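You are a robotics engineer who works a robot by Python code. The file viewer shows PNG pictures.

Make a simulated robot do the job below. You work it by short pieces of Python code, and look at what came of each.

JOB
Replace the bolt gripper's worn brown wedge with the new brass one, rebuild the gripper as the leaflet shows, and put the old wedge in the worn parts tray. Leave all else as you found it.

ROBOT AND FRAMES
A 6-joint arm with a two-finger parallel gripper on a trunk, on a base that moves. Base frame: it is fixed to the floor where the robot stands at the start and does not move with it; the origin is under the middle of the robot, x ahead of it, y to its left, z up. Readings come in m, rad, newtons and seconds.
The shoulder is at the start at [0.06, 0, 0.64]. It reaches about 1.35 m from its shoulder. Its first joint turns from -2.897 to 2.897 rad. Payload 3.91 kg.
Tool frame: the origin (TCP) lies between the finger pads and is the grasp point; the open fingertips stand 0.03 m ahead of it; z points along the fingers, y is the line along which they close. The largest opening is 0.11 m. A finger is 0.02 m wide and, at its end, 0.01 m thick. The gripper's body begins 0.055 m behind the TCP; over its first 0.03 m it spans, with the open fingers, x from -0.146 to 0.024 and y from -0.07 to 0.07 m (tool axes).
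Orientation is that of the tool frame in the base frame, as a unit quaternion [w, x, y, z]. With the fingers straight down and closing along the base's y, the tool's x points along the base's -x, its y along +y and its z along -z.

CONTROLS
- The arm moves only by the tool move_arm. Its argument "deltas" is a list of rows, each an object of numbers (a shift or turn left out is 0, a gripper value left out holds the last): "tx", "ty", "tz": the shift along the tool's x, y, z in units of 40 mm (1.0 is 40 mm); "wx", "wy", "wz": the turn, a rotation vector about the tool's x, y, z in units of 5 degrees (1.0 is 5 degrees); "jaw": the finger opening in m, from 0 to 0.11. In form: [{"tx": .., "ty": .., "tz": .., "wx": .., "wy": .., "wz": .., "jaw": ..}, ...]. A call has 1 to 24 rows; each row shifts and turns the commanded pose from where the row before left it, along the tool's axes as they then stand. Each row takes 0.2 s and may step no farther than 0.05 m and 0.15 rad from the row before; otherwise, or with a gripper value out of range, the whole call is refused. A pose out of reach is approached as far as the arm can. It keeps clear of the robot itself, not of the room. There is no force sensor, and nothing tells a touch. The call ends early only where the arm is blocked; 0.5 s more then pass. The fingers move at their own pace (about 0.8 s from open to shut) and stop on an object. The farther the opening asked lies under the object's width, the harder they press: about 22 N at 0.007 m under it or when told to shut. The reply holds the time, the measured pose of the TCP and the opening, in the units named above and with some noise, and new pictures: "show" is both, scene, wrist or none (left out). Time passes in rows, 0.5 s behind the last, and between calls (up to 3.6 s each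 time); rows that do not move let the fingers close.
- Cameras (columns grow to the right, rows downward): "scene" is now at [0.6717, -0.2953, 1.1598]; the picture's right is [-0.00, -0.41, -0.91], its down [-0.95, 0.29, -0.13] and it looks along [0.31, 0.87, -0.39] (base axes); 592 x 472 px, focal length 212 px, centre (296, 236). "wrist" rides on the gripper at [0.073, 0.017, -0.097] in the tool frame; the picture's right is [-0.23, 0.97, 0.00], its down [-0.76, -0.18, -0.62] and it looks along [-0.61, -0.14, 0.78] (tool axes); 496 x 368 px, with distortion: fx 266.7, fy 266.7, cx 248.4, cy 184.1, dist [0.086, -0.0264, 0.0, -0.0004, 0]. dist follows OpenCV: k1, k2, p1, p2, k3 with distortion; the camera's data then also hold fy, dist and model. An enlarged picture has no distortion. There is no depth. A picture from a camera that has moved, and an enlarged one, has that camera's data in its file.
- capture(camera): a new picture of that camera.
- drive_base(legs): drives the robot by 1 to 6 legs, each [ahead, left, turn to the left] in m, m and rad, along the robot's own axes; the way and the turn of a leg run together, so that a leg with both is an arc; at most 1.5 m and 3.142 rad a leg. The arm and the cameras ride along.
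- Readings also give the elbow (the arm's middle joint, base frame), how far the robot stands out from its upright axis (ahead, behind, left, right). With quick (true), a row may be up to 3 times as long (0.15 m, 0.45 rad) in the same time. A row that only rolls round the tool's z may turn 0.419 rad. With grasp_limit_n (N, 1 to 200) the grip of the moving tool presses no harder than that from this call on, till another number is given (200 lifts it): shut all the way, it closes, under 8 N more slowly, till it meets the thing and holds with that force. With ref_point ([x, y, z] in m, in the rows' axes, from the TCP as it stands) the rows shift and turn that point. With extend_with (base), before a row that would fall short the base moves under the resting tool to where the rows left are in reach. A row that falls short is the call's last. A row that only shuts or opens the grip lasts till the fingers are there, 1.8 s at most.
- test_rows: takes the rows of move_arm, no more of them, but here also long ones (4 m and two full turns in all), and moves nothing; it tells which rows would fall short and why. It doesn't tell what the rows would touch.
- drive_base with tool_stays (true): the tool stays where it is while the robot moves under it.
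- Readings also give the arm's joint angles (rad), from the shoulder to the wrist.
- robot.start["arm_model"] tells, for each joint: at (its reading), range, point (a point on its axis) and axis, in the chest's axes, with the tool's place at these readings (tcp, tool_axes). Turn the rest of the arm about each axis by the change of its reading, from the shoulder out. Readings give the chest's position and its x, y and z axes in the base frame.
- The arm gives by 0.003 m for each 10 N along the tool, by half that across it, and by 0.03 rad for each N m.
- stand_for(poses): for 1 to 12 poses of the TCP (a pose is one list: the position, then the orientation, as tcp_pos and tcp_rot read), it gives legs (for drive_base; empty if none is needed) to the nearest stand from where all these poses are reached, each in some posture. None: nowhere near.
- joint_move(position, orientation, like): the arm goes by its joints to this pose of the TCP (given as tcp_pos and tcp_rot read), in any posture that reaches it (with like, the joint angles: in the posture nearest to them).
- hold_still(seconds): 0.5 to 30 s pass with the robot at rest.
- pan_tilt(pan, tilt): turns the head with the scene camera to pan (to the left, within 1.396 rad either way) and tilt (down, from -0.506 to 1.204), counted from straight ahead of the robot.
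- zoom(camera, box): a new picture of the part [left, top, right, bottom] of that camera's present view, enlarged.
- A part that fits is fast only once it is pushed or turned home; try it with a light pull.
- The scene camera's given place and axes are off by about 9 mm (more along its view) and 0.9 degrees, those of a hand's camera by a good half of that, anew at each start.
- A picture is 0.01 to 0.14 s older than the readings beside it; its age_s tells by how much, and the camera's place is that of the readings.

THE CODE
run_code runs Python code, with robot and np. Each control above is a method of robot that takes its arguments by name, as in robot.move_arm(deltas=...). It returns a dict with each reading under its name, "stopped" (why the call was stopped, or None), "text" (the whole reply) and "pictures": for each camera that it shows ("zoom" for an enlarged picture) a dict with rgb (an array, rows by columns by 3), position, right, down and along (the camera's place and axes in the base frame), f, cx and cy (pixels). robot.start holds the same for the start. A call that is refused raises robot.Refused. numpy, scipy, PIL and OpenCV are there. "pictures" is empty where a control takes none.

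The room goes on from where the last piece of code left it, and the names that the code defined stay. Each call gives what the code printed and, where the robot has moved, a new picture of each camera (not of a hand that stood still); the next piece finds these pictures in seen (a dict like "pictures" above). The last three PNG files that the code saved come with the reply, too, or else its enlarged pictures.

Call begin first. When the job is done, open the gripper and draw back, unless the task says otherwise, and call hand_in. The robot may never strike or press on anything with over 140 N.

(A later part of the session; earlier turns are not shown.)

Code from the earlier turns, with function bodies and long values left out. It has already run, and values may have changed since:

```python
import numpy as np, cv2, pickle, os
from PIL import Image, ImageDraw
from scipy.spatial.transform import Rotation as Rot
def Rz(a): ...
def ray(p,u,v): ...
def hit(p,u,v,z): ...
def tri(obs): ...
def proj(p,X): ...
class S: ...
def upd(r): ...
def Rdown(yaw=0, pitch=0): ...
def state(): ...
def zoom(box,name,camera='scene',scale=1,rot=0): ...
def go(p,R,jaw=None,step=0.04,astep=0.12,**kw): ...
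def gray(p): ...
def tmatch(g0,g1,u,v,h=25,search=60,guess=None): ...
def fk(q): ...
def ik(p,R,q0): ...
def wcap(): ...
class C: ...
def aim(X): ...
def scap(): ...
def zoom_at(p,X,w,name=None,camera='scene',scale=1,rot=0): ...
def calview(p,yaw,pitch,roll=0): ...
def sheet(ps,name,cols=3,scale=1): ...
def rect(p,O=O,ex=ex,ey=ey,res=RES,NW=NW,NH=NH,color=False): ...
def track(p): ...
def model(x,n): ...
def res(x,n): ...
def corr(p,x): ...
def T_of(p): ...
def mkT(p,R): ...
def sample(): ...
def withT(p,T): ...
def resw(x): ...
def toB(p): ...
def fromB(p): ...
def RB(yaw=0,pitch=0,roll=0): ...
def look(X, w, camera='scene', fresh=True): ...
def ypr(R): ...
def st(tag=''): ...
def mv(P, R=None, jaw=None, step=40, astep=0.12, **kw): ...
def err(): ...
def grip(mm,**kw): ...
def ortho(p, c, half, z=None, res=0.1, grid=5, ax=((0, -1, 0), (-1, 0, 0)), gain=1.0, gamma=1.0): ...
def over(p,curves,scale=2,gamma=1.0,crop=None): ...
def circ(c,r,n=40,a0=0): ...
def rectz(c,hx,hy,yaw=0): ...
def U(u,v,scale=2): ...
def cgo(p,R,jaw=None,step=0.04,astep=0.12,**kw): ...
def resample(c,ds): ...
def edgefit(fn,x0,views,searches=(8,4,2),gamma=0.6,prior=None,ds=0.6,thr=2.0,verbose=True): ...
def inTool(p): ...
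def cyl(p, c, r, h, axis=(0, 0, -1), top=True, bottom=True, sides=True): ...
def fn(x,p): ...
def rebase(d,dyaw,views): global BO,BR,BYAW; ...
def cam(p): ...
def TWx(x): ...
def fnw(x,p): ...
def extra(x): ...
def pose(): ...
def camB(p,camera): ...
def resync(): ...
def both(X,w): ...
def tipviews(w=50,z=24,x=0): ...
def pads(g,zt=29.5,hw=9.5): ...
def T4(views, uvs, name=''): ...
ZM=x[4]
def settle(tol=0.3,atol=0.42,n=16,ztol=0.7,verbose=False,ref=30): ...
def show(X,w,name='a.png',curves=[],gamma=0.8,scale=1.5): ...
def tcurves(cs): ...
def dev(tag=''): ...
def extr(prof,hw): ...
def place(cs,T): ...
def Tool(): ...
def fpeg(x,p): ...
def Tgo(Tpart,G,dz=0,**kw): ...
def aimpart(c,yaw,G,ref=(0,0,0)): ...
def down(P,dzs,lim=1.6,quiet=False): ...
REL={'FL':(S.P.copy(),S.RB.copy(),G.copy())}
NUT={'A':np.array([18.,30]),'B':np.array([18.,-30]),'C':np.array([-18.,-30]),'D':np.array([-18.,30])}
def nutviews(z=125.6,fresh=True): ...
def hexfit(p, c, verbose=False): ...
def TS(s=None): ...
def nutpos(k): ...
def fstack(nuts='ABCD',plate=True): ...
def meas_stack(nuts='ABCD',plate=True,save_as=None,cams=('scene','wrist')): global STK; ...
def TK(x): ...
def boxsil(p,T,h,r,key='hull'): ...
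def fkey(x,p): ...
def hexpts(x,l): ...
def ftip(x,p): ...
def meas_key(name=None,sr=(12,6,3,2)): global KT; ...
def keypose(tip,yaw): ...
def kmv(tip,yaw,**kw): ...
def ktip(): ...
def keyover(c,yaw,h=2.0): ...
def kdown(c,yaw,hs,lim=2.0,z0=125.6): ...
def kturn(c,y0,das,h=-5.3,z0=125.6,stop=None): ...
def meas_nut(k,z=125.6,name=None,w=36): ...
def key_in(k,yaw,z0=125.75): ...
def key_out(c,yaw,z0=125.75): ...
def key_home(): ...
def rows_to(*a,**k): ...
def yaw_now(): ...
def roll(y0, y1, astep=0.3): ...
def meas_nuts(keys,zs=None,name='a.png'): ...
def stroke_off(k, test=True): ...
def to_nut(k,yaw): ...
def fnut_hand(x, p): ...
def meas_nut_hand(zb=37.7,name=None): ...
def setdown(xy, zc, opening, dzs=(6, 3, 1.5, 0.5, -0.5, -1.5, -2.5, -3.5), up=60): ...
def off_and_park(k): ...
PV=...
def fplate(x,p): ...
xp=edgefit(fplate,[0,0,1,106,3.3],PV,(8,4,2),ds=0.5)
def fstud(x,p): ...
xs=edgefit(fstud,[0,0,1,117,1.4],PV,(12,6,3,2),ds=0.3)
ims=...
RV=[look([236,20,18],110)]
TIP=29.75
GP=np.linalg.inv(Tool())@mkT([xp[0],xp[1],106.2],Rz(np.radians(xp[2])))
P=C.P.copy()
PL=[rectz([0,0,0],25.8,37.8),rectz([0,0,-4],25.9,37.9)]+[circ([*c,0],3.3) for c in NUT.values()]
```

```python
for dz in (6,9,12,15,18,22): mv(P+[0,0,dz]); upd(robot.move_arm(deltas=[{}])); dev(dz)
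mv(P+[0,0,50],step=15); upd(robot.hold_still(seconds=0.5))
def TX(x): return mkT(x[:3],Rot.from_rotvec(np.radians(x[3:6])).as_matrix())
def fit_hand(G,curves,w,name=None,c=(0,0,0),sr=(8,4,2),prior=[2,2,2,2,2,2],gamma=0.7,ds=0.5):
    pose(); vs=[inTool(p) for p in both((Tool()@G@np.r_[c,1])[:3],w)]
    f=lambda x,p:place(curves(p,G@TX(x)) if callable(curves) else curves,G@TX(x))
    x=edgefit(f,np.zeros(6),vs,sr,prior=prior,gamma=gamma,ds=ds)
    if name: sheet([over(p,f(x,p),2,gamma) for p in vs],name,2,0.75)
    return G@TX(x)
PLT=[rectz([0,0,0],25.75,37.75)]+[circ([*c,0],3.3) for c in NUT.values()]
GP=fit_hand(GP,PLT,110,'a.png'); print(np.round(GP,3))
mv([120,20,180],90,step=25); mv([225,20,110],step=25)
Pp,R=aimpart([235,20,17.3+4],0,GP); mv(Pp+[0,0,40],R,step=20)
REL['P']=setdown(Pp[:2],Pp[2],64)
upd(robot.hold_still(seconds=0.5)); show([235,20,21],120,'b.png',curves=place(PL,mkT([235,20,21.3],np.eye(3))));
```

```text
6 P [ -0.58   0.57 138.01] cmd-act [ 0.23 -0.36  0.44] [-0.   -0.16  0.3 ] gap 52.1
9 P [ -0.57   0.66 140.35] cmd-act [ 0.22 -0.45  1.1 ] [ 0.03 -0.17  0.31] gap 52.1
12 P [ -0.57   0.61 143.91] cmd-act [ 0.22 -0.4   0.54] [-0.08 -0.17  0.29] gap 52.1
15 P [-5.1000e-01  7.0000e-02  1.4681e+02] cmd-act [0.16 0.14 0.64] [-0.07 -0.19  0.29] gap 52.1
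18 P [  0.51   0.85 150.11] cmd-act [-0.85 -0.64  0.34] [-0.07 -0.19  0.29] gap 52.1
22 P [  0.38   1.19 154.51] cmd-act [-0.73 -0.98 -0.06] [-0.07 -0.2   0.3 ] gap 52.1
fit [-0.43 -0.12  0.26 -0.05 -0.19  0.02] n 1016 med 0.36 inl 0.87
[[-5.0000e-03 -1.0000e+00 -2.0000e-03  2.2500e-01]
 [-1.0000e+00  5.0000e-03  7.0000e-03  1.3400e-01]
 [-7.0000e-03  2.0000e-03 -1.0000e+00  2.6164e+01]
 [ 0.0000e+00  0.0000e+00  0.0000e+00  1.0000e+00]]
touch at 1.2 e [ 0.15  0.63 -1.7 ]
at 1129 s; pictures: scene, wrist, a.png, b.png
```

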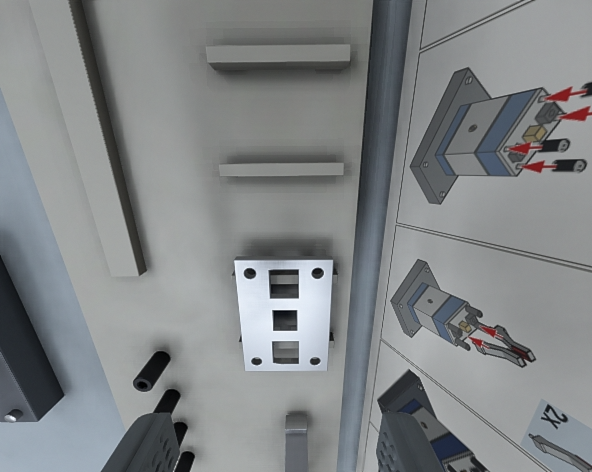

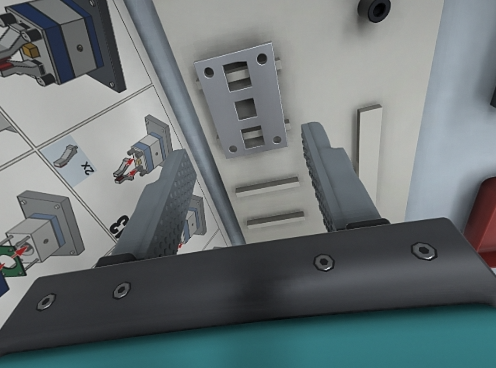

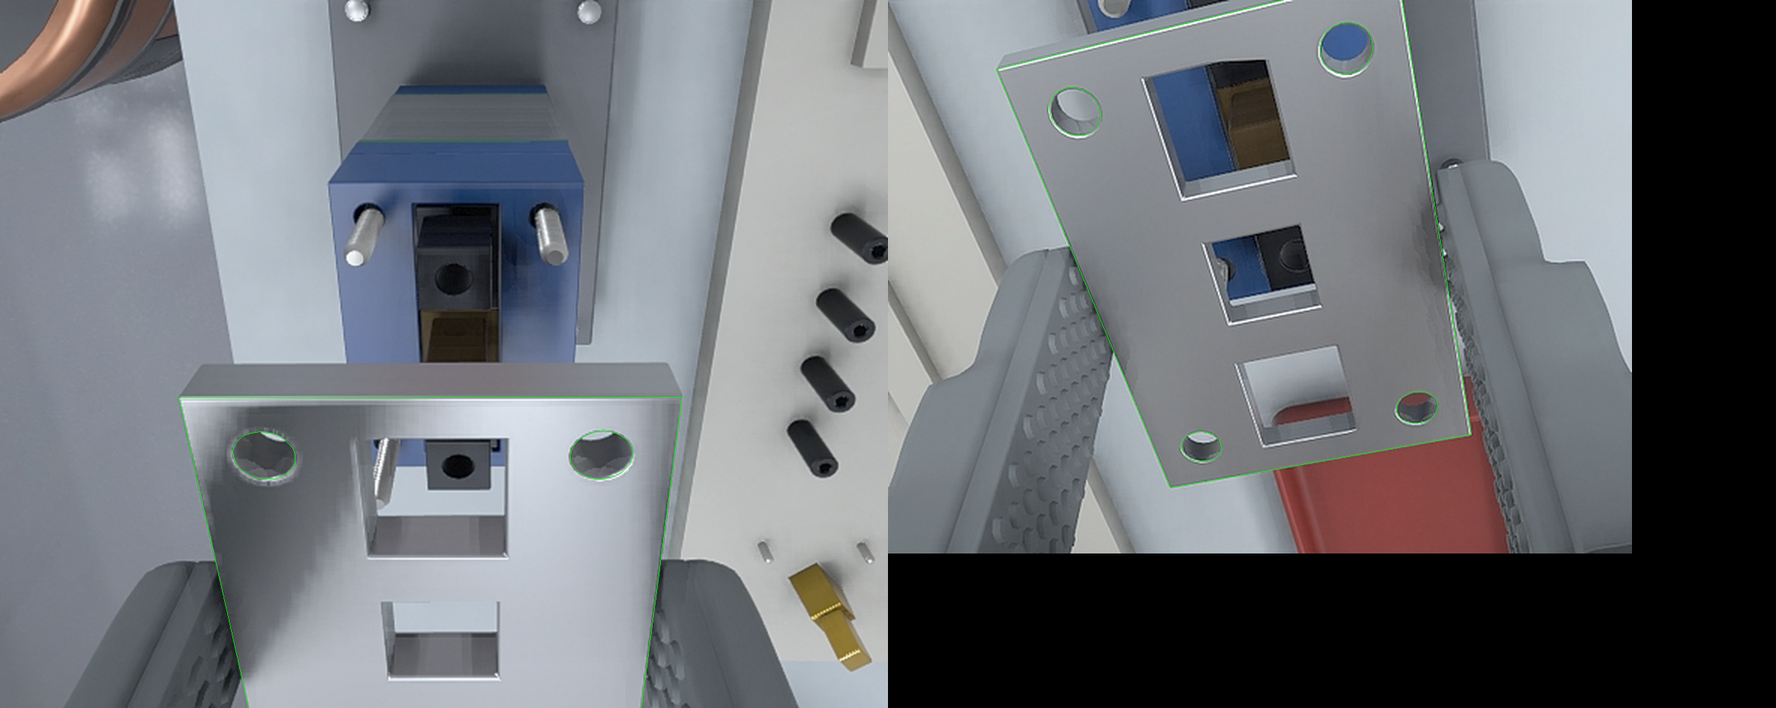

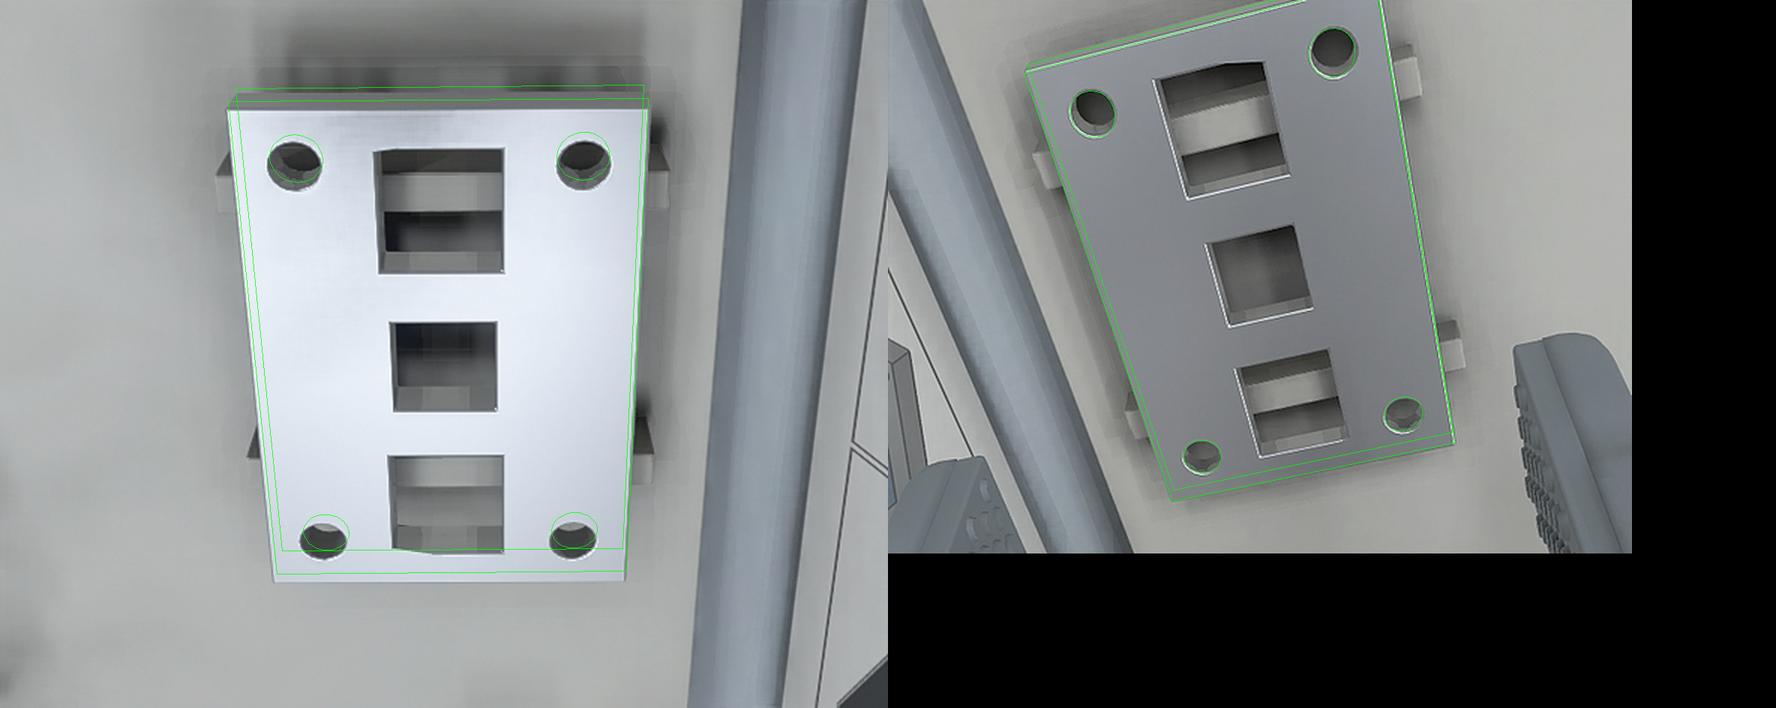

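```python
mv([225,20,130],90); mv([120,10,200],90); mv([0,0,200],45); mv([-78,0,190],0); upd(robot.hold_still(seconds=0.5))
JV=[look([0,0,105],95)]
mv([0,0,175],0,jaw=110); upd(robot.hold_still(seconds=0.5)); JV+=list(both([0,0,105],95))
Image.fromarray(over(JV[0],[],2,0.55)).save('a.png'); sheet([over(p,[],2,0.55) for p in JV[1:]],'b.png',2,0.75)
Image.fromarray(ortho(JV[0],[0,0,102.2],(42,30),res=0.06,grid=5,gamma=0.55)).save('c.png')
```

```text
at 1137 s; pictures: scene, wrist, a.png, b.png, c.png
```

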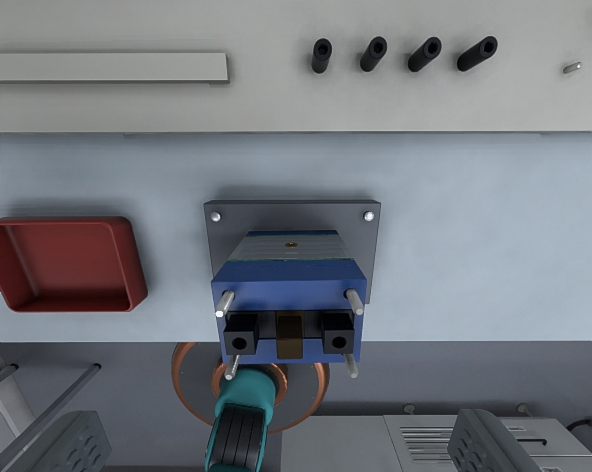

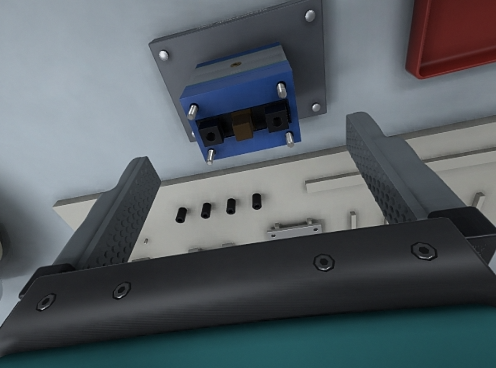

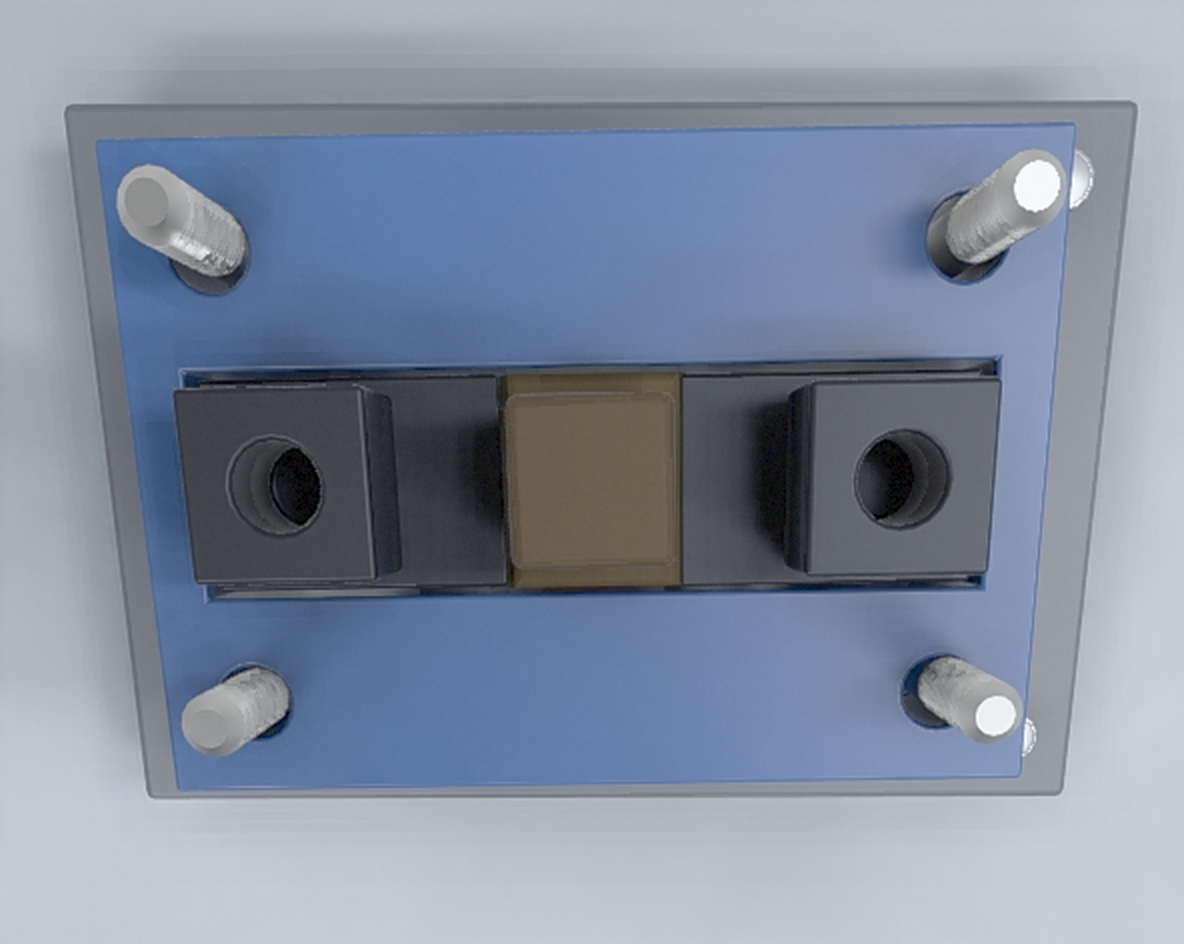

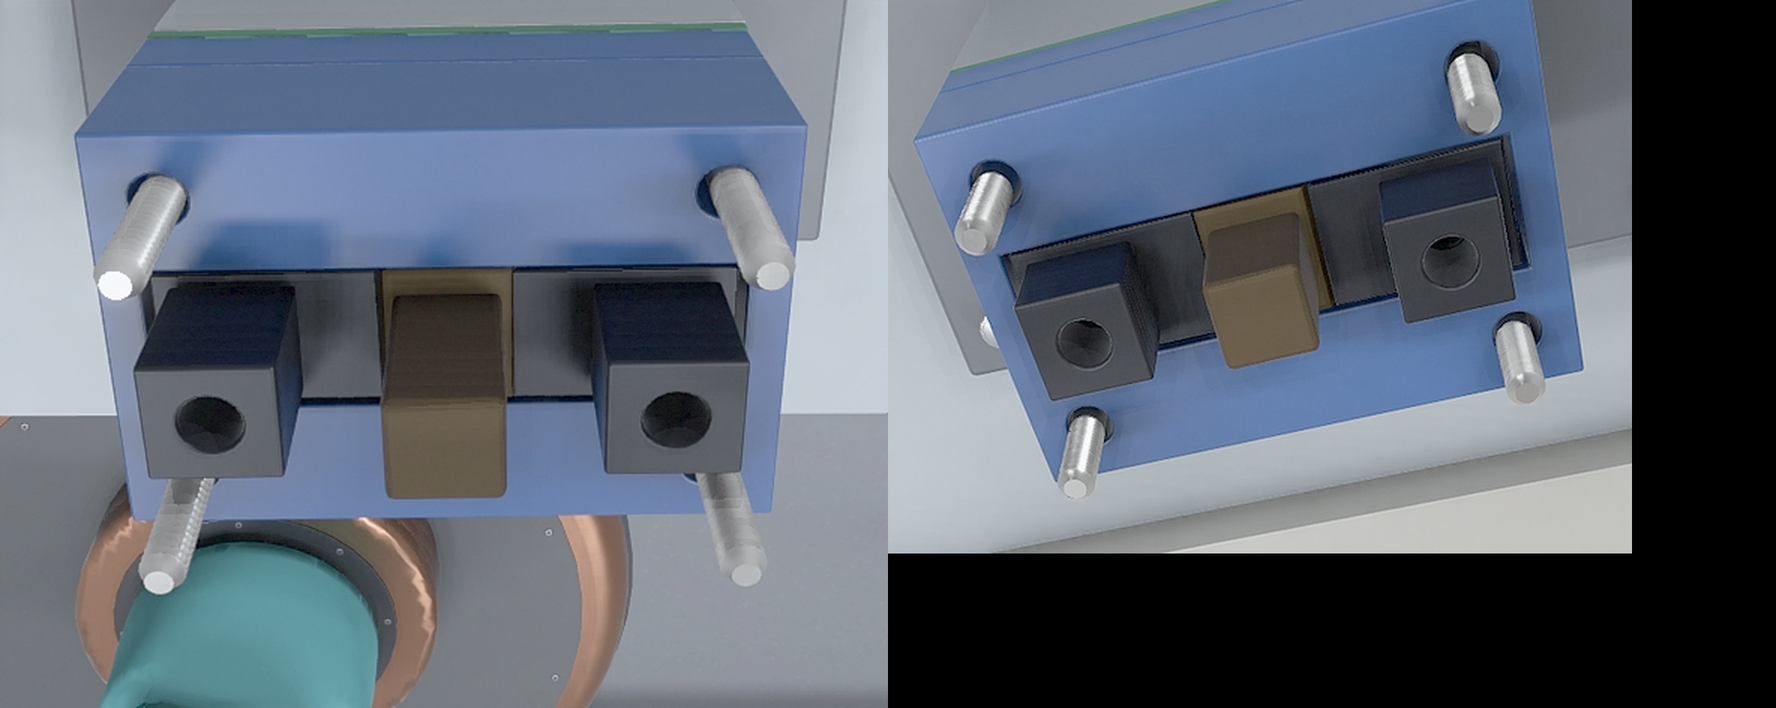

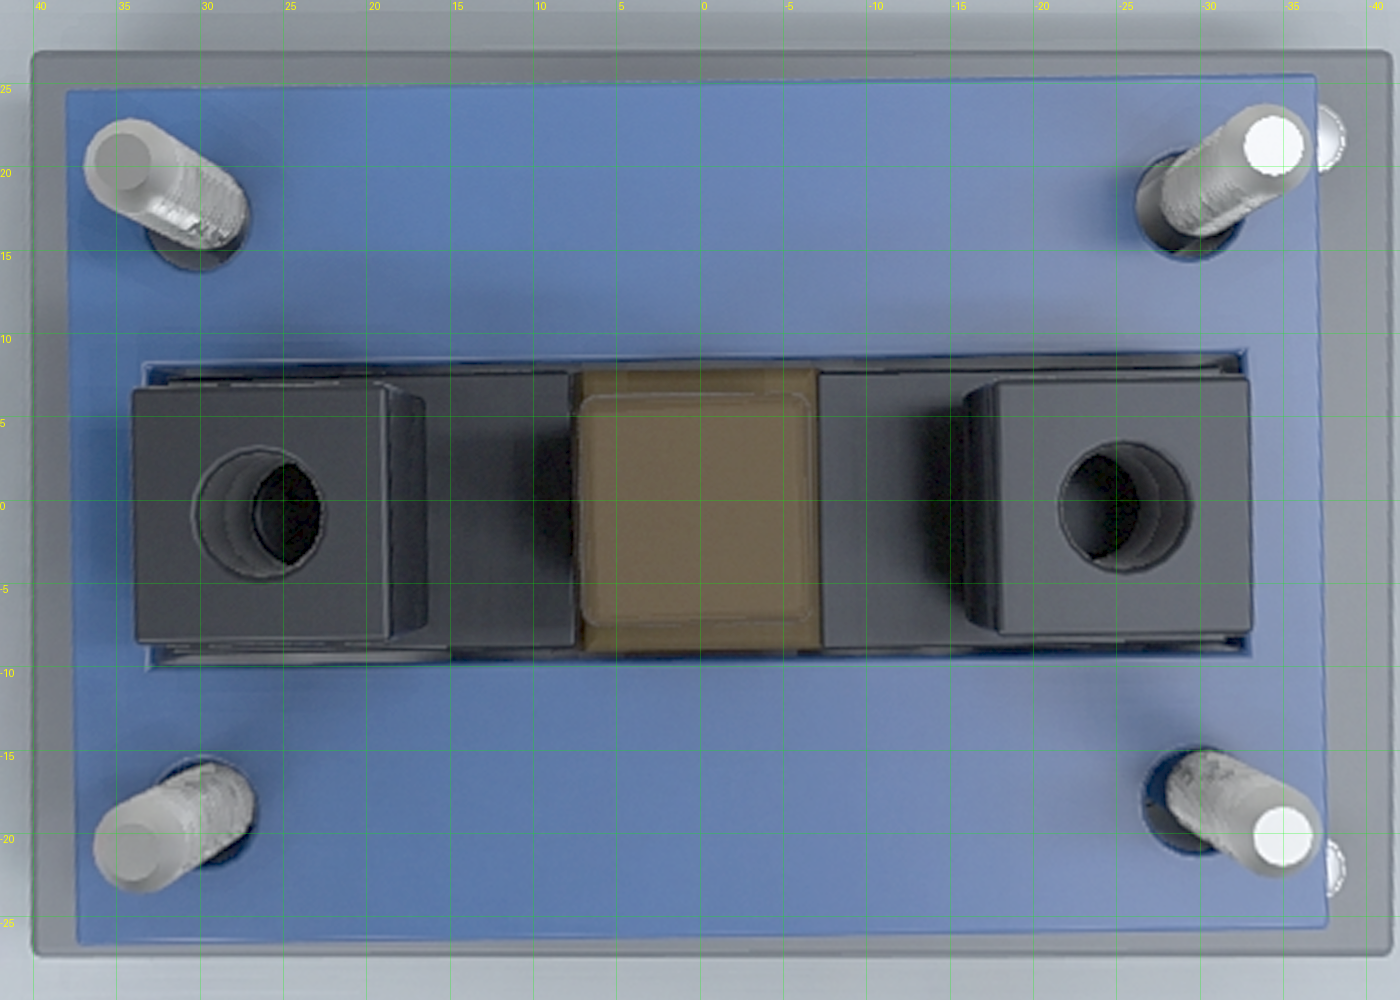

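```python
def T3(x,z=0): return mkT([x[0],x[1],z],Rz(np.radians(x[2])))
def fcap(x,p): return place([rectz([0,0,x[3]],x[4],x[5]),rectz([0,0,x[3]],x[6],x[7])],T3(x))
xc=edgefit(fcap,[-0.5,0.2,0.8,102.2,25.7,37.7,9.1,33.1],JV,(6,3,2),gamma=0.5)
def fjaw(x,p): return place([rectz([0,0,x[3]],x[4],x[4]),circ([0,0,x[3]],x[5])],T3(x))
xjl=edgefit(fjaw,[-0.8,23.8,0.8,112.8,6.8,3.5],JV,(8,4,2),gamma=0.5,ds=0.3)
xjr=edgefit(fjaw,[-0.3,-23.3,0.8,112.8,6.8,3.5],JV,(8,4,2),gamma=0.5,ds=0.3)
def fwt(x,p): return place([rectz([0,0,x[3]],x[4],x[4])],T3(x))
xw0=edgefit(fwt,[-0.5,0.2,0.8,117,5.9],JV,(16,8,4,2),gamma=0.5,ds=0.3)
xs=edgefit(fstud,xs,JV,(8,4,2),ds=0.3)
sheet([over(p,fcap(xc,p)+fjaw(xjl,p)+fjaw(xjr,p)+fwt(xw0,p)+fstud(xs,p),2,0.55) for p in JV],'a.png',2,0.75)
```

```text
fit [ -0.54   0.31   0.76 101.5   25.8   37.8    9.16  33.75] n 1934 med 0.27 inl 0.89
fit [ -0.8   23.51   0.76 113.46   6.83   3.39] n 747 med 0.41 inl 0.77
fit [ -0.43 -22.92   0.73 113.42   6.81   3.52] n 747 med 0.38 inl 0.84
fit [-5.1000e-01  7.0000e-02  7.4000e-01  1.1683e+02  5.9700e+00] n 444 med 0.37 inl 0.89
fit [ 5.0000e-02 -2.8000e-01  7.8000e-01  1.1609e+02  1.5100e+00] n 827 med 0.21 inl 0.96
at 1137 s; pictures: a.png
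```

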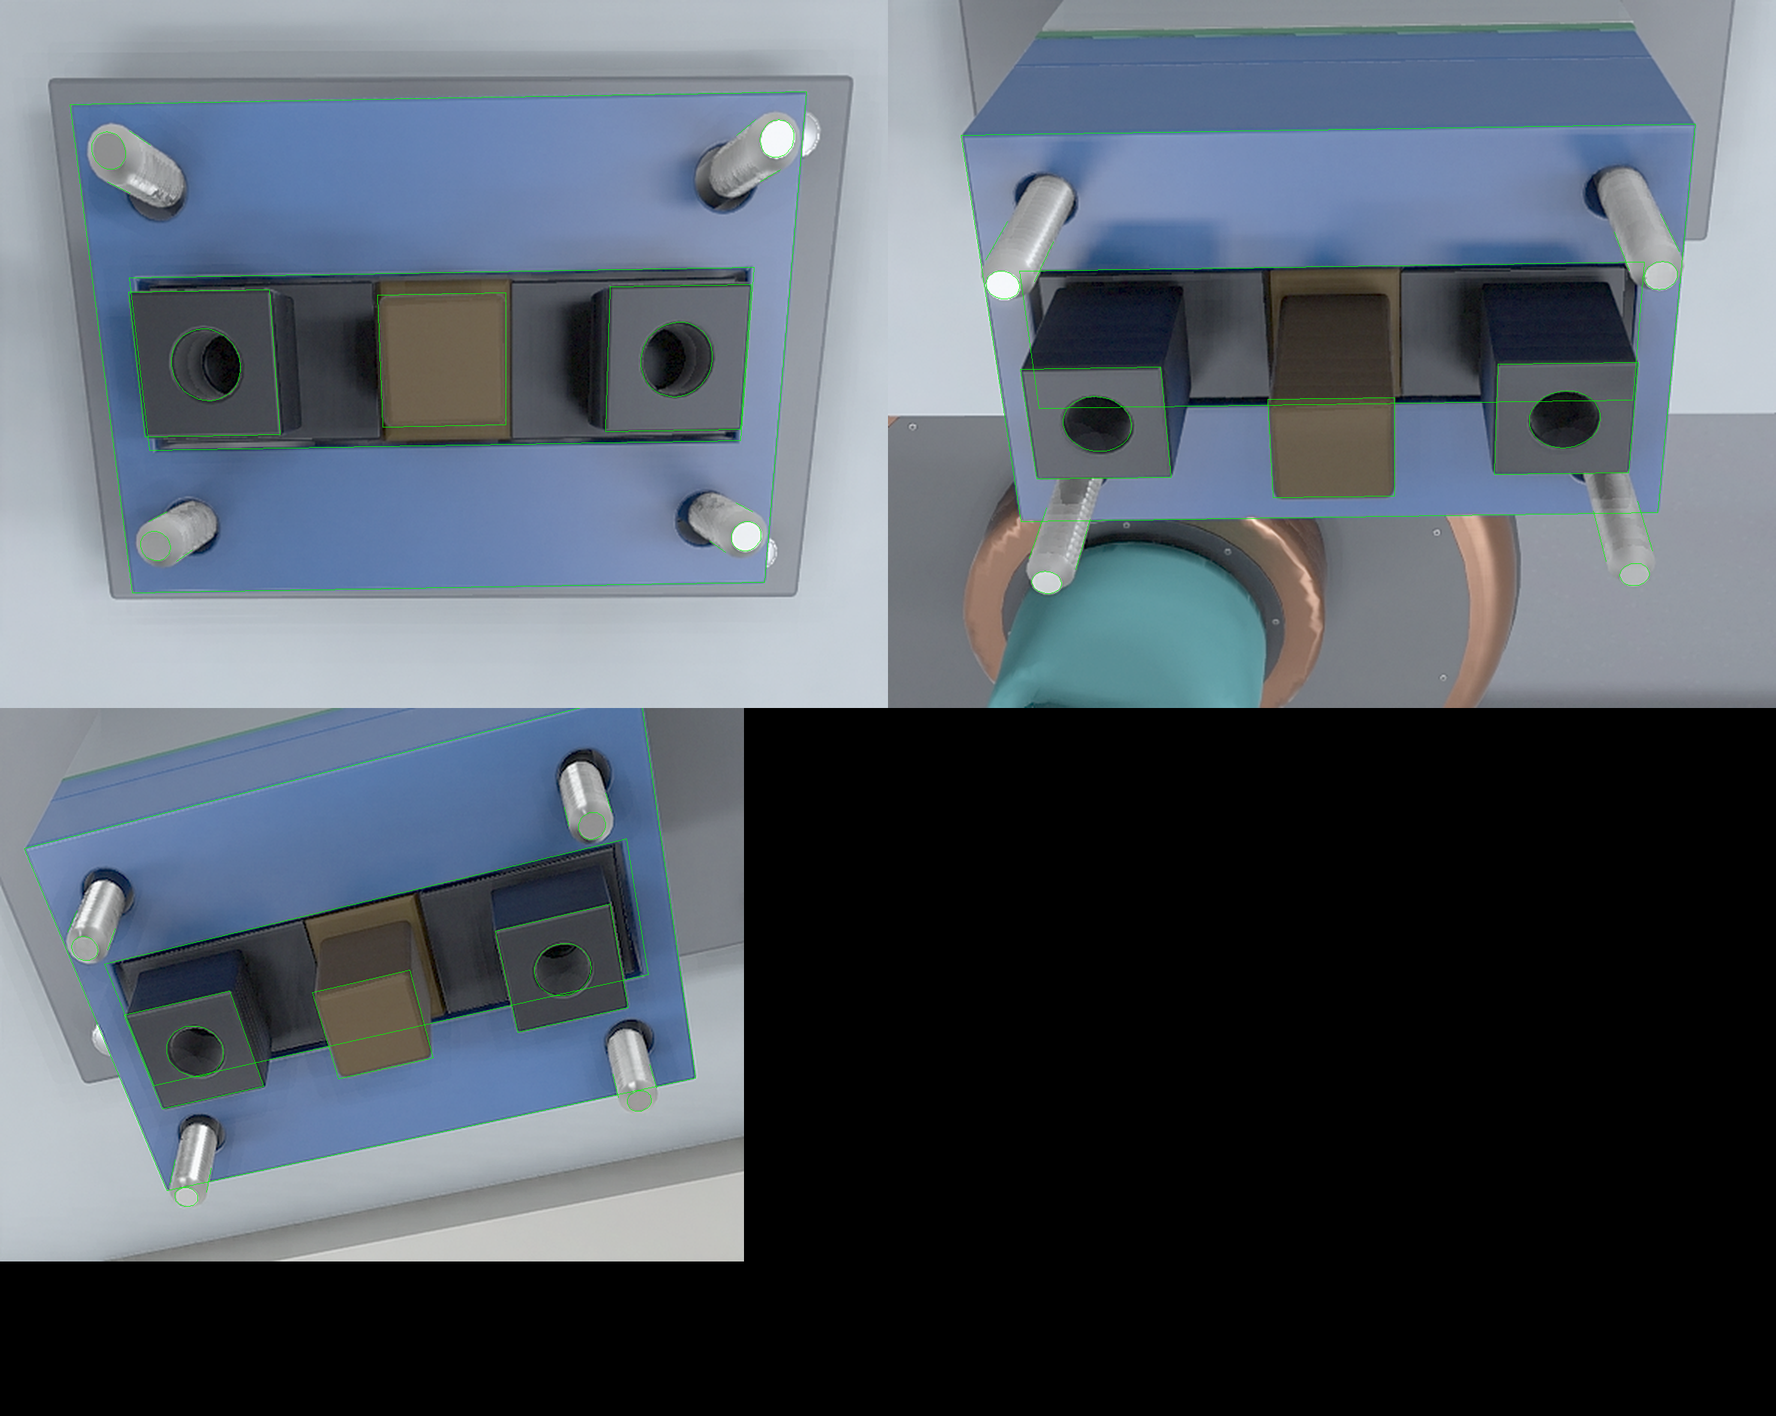

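```python
JTOP=[rectz([0,0,0],6.82,6.82),circ([0,0,0],3.45)]
TJL=T3(xjl,xjl[3]); TJR=T3(xjr,xjr[3])@mkT([0,0,0],Rz(np.pi))   # part frame: top centre, +y outward
def grab_jaw(T,opening=18.5):
    P=(T@[0,-7,-10.2+TIP,1])[:3]; yaw=90+(np.degrees(np.arctan2(T[1,0],T[0,0]))+90)%180-90
    mv(P+[0,0,40],yaw,jaw=opening); mv(P+[0,0,17],step=12); settle(0.3); mv(P+[0,0,8]); mv(P,step=8); settle(0.3,ztol=0.5); dev('at')
    grip(0); upd(robot.hold_still(seconds=0.5)); dev('closed'); return P,np.linalg.inv(Tool())@T
mv([0,10,185],90,jaw=18.5)
P,GJ=grab_jaw(TJL)
for dz in (2,4,7,10,14,18,24): mv(P+[0,0,dz]); upd(robot.move_arm(deltas=[{}])); dev(dz)
show((Tool()@GJ@[0,-4,-16,1])[:3],55,curves=place(JTOP,Tool()@GJ),gamma=0.55);
```

```text
at P [ -0.73  16.51 133.24] cmd-act [ 0.02  0.01 -0.23] [0.01 0.18 0.04] gap 18.0
closed P [ -0.66  16.4  133.19] cmd-act [-0.05  0.11 -0.19] [-0.02  0.14  0.03] gap 13.6
2 P [ -0.67  15.97 135.23] cmd-act [-0.04  0.54 -0.23] [0.01 0.12 0.03] gap 13.6
4 P [ -0.79  16.31 137.03] cmd-act [ 0.09  0.2  -0.02] [0.01 0.12 0.03] gap 13.6
7 P [ -0.85  16.12 140.53] cmd-act [ 0.14  0.39 -0.53] [0.01 0.11 0.03] gap 13.6
10 P [ -0.89  15.92 143.13] cmd-act [ 0.19  0.59 -0.13] [0.01 0.11 0.03] gap 13.6
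14 P [ -0.96  16.87 147.23] cmd-act [ 0.26 -0.36 -0.23] [0.01 0.11 0.03] gap 13.6
18 P [ -0.88  17.57 151.34] cmd-act [ 0.18 -1.06 -0.33] [0.01 0.13 0.03] gap 13.6
24 P [ -0.94  17.38 156.44] cmd-act [ 0.23 -0.87  0.57] [0.01 0.12 0.03] gap 13.6
at 1164 s; pictures: scene, wrist, a.png
```

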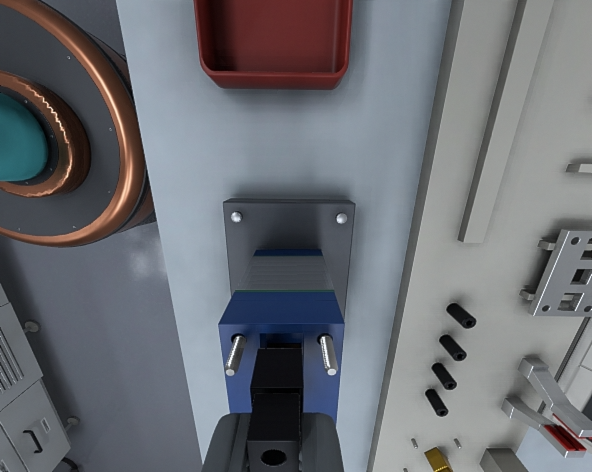

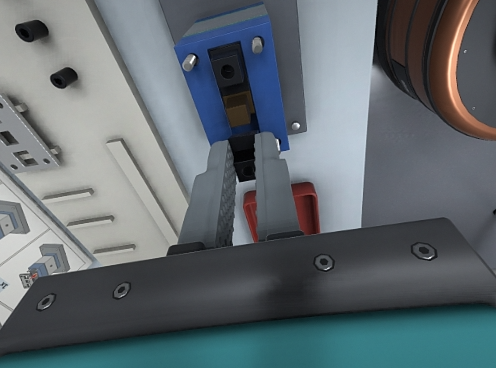

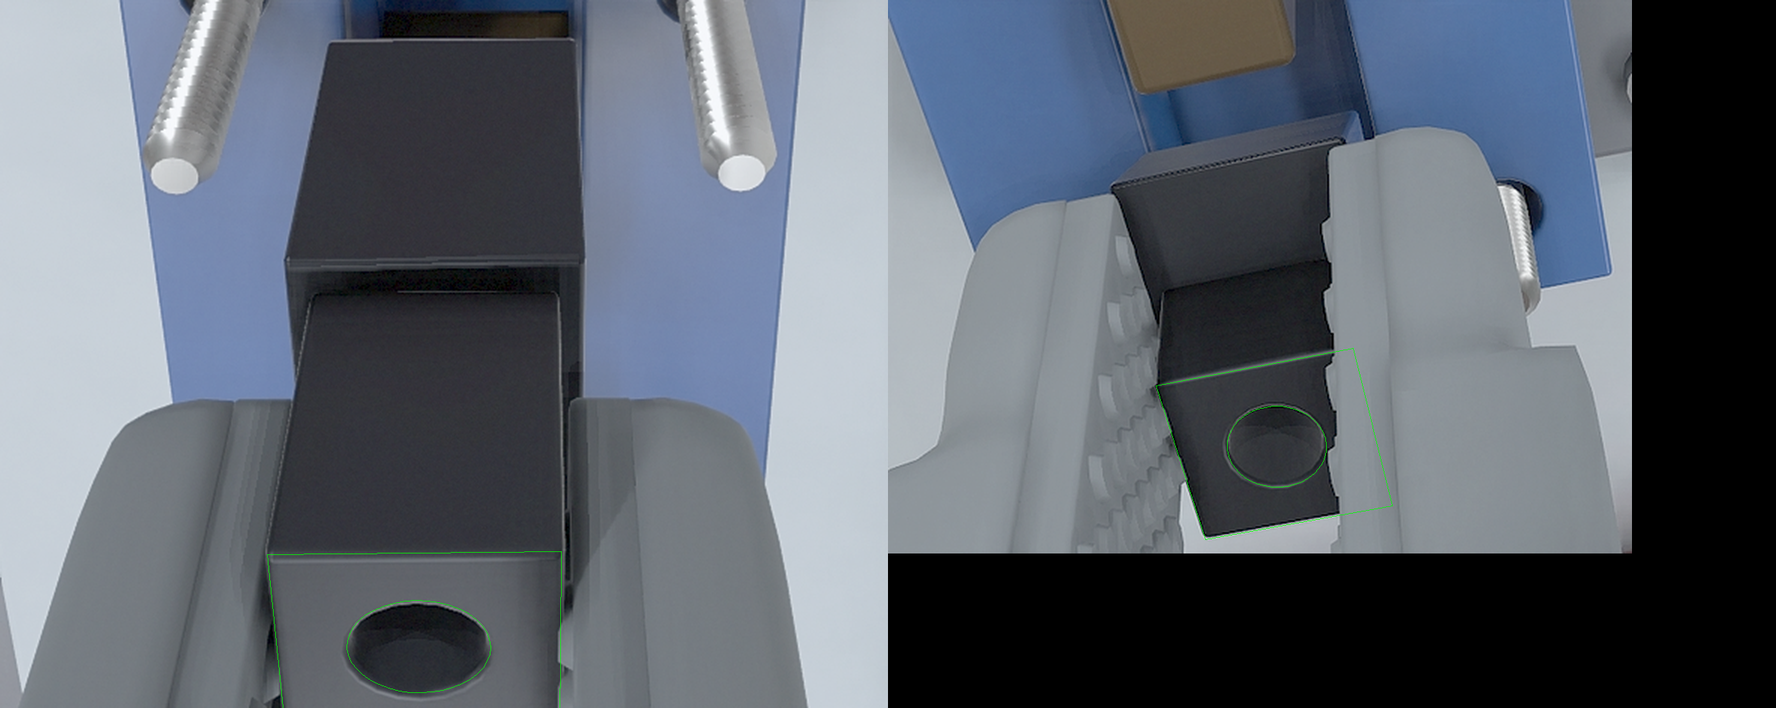

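```python
JPROF=np.array([(8,-27.6),(8,-12.6),(-16,-12.6),(-10.5,-27.6),(8,-27.6)])
JAW=JTOP+extr(JPROF,8)
mv(P+[0,0,55],step=15); mv([120,-20,190],90); JSP={'L':np.array([190.,-45,ZM+27.6]),'R':np.array([190.,-92,ZM+27.6])}
Pp,R=aimpart(JSP['L'],0,GJ); mv(Pp+[0,0,60],R); upd(robot.hold_still(seconds=0.5))
show((Tool()@GJ@[0,-4,-16,1])[:3],55,'b.png',curves=place(JAW,Tool()@GJ),gamma=0.55);
REL['JL']=setdown(Pp[:2],Pp[2],22); GJL=GJ.copy()
mv([*C.P[:2],190]); mv([0,-10,190],90,jaw=18.5); upd(robot.hold_still(seconds=0.5))
vs=both([0,-10,108],75); xjr=edgefit(fjaw,xjr,vs,(8,4,2),gamma=0.5,ds=0.3,prior=[1,1,1,0.1,0.01,0.01])
sheet([over(p,fjaw(xjr,p),2,0.55) for p in vs],'a.png',2,0.75)
```

```text
touch at 0.6 e [-0.46  0.07 -2.1 ]
fit [ -0.26 -22.81   0.8  113.63   6.83   3.41] n 500 med 0.4 inl 0.77
at 1185 s; pictures: scene, wrist, b.png, a.png
```

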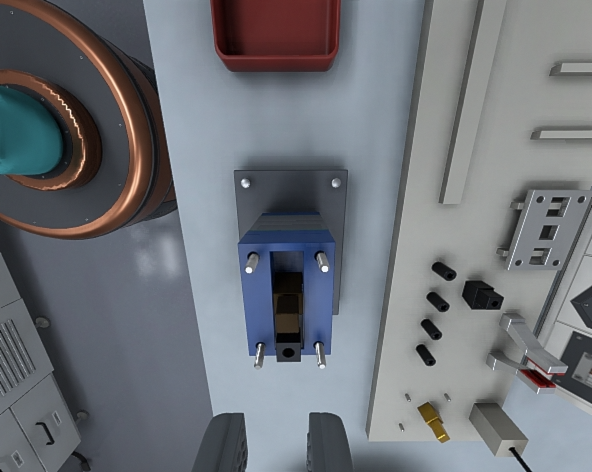

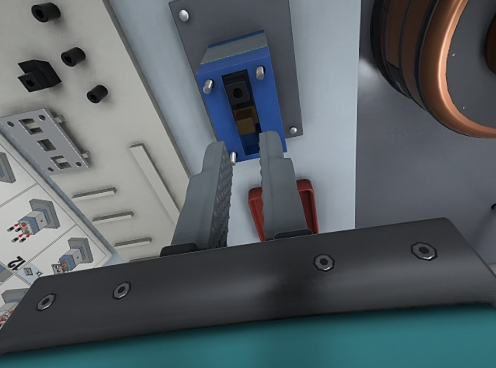

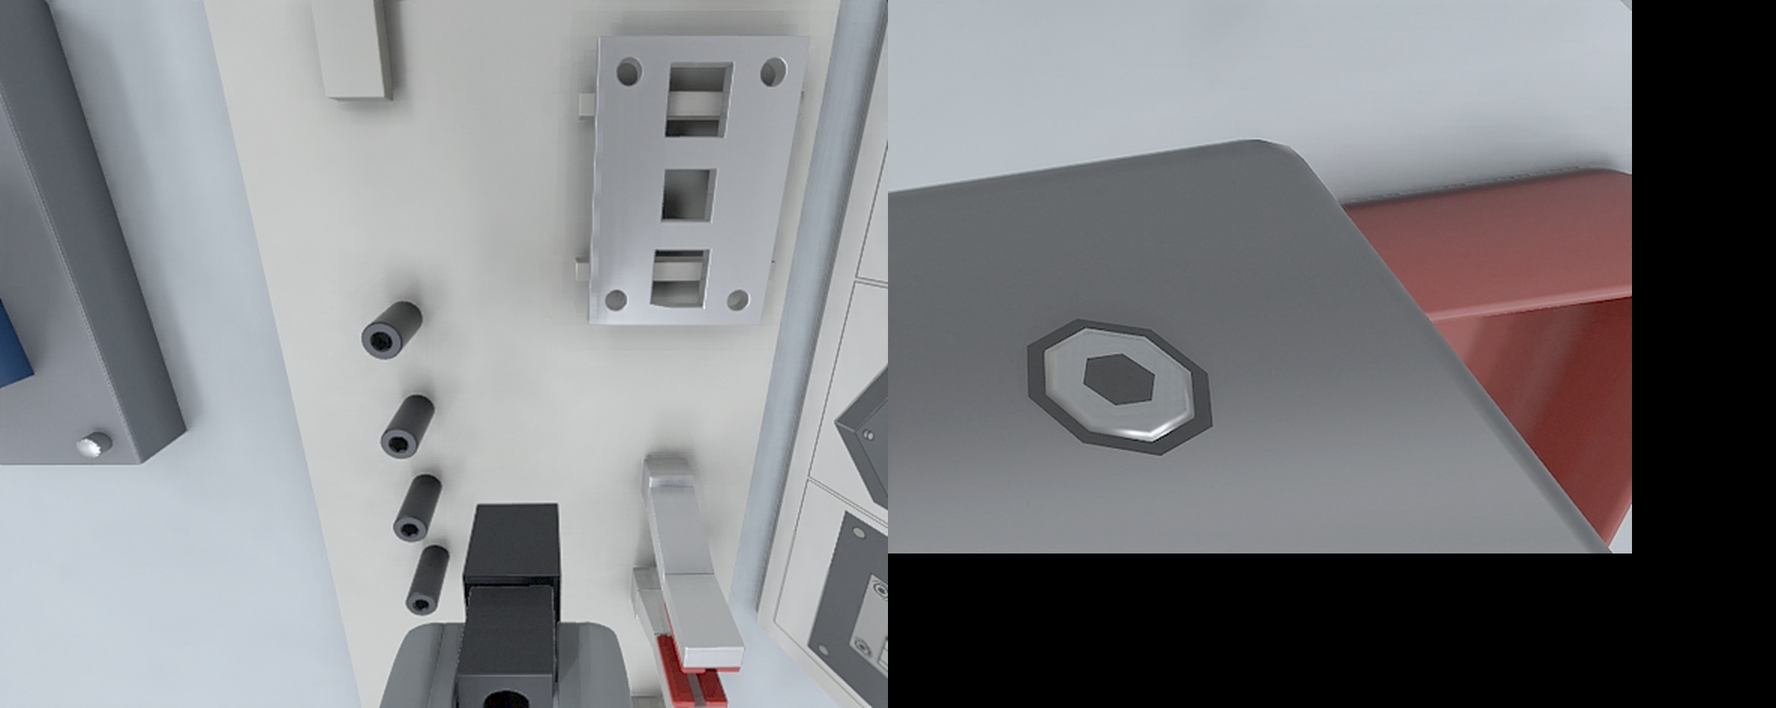

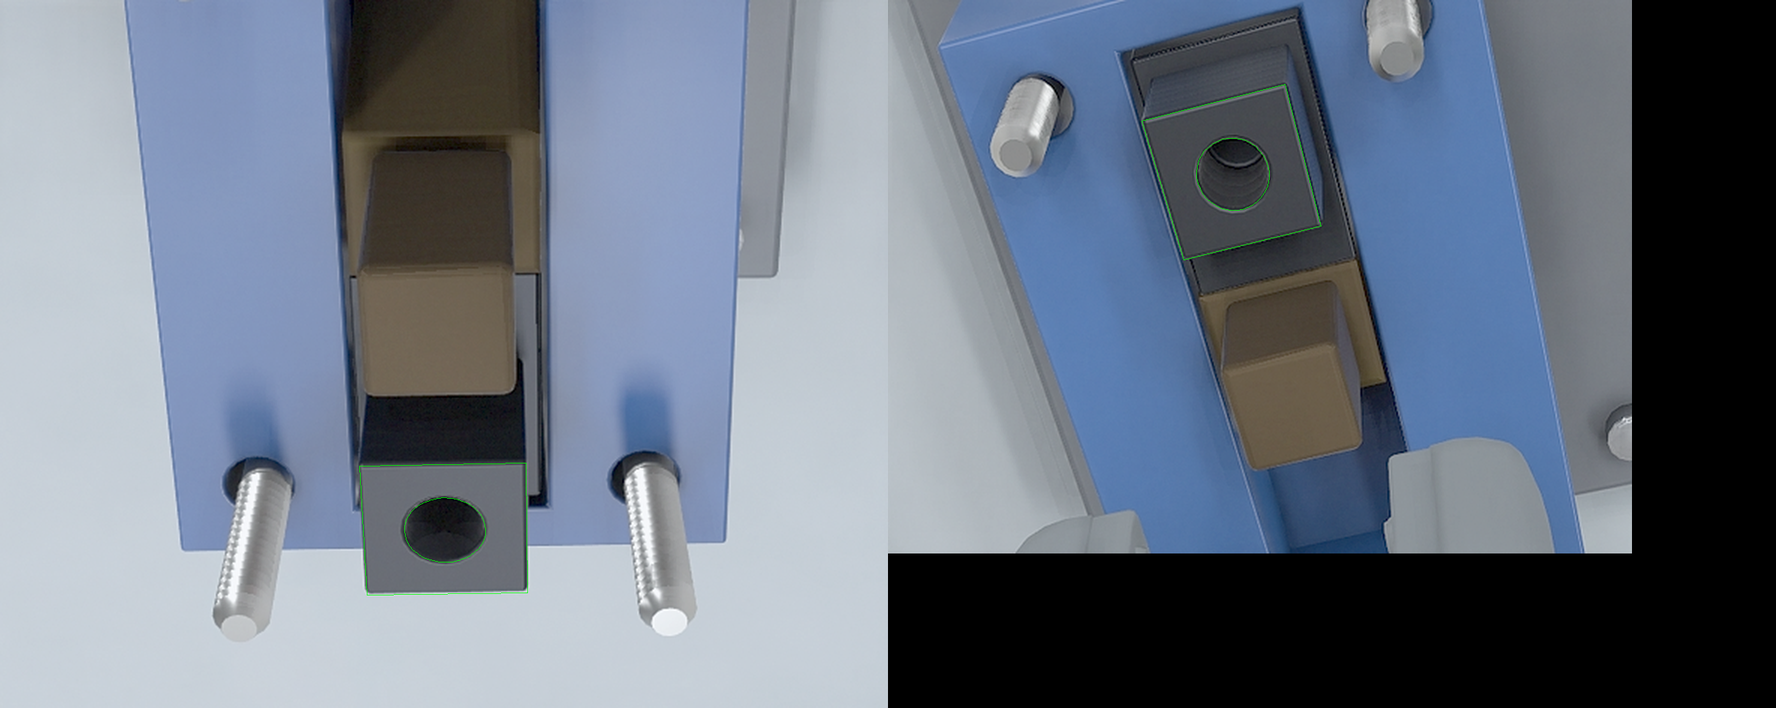

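```python
def Tool(): pose(); return mkT(S.P,S.RB)
JPROF=np.array([(8,-28.1),(8,-12.6),(-16,-12.6),(-10.5,-28.1),(8,-28.1)]); JAW=JTOP+extr(JPROF,8)
TJR=T3(xjr,113.5)@mkT([0,0,0],Rz(np.pi))
P,GJ=grab_jaw(TJR)
for dz in (2,4,7,10,14,18,24): mv(P+[0,0,dz]); upd(robot.move_arm(deltas=[{}])); dev(dz)
mv(P+[0,0,55],step=15); mv([120,-60,190],90); JSP={'L':np.array([190.,-45,ZM+28.1]),'R':np.array([190.,-100,ZM+28.1])}
Pp,R=aimpart(JSP['R'],180,GJ); mv(Pp+[0,0,60],R); upd(robot.hold_still(seconds=0.5))
show((Tool()@GJ@[0,-4,-16,1])[:3],55,'b.png',curves=place(JAW,Tool()@GJ),gamma=0.55);
REL['JR']=setdown(Pp[:2],Pp[2],22); GJR=GJ.copy()
mv([*C.P[:2],190]); mv([0,0,185],90,jaw=22); upd(robot.hold_still(seconds=0.5))
WV=list(both([0,0,100],75)); xw0=edgefit(fwt,xw0,WV,(8,4,2),gamma=0.5,ds=0.3,prior=[1,1,1,0.1,0.01])
sheet([over(p,fwt(xw0,p),2,0.55) for p in WV],'a.png',2,0.75)
```

```text
at P [ -0.45 -16.1  132.6 ] cmd-act [0.09 0.28 0.45] [-0.08 -0.09  0.01] gap 18.7
closed P [ -0.53 -16.38 132.56] cmd-act [0.17 0.56 0.49] [-0.11 -0.14  0.  ] gap 13.5
2 P [ -0.57 -15.65 134.18] cmd-act [ 0.21 -0.16  0.87] [-0.1  -0.14  0.01] gap 13.5
4 P [ 2.0000e-02 -1.6210e+01  1.3648e+02] cmd-act [-0.38  0.4   0.57] [-0.1  -0.14  0.01] gap 13.5
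7 P [-1.3000e-01 -1.6790e+01  1.3878e+02] cmd-act [-0.23  0.98  1.27] [-0.1  -0.14  0.01] gap 13.5
10 P [  0.53 -16.04 141.27] cmd-act [-0.89  0.23  1.78] [-0.1  -0.24  0.01] gap 13.5
14 P [  0.5  -16.33 145.88] cmd-act [-0.86  0.52  1.17] [-0.1  -0.15  0.01] gap 13.5
18 P [  0.41 -16.72 149.98] cmd-act [-0.77  0.91  1.07] [-0.1  -0.14  0.01] gap 13.5
24 P [  0.43 -17.04 156.38] cmd-act [-0.79  1.22  0.67] [-0.1  -0.15  0.01] gap 13.5
touch at 0.13 e [-0.02 -0.95 -1.63]
fit [-4.6000e-01  1.0000e-01  1.0400e+00  1.1725e+02  5.8400e+00] n 302 med 0.54 inl 0.74
at 1232 s; pictures: scene, wrist, b.png, a.png
```

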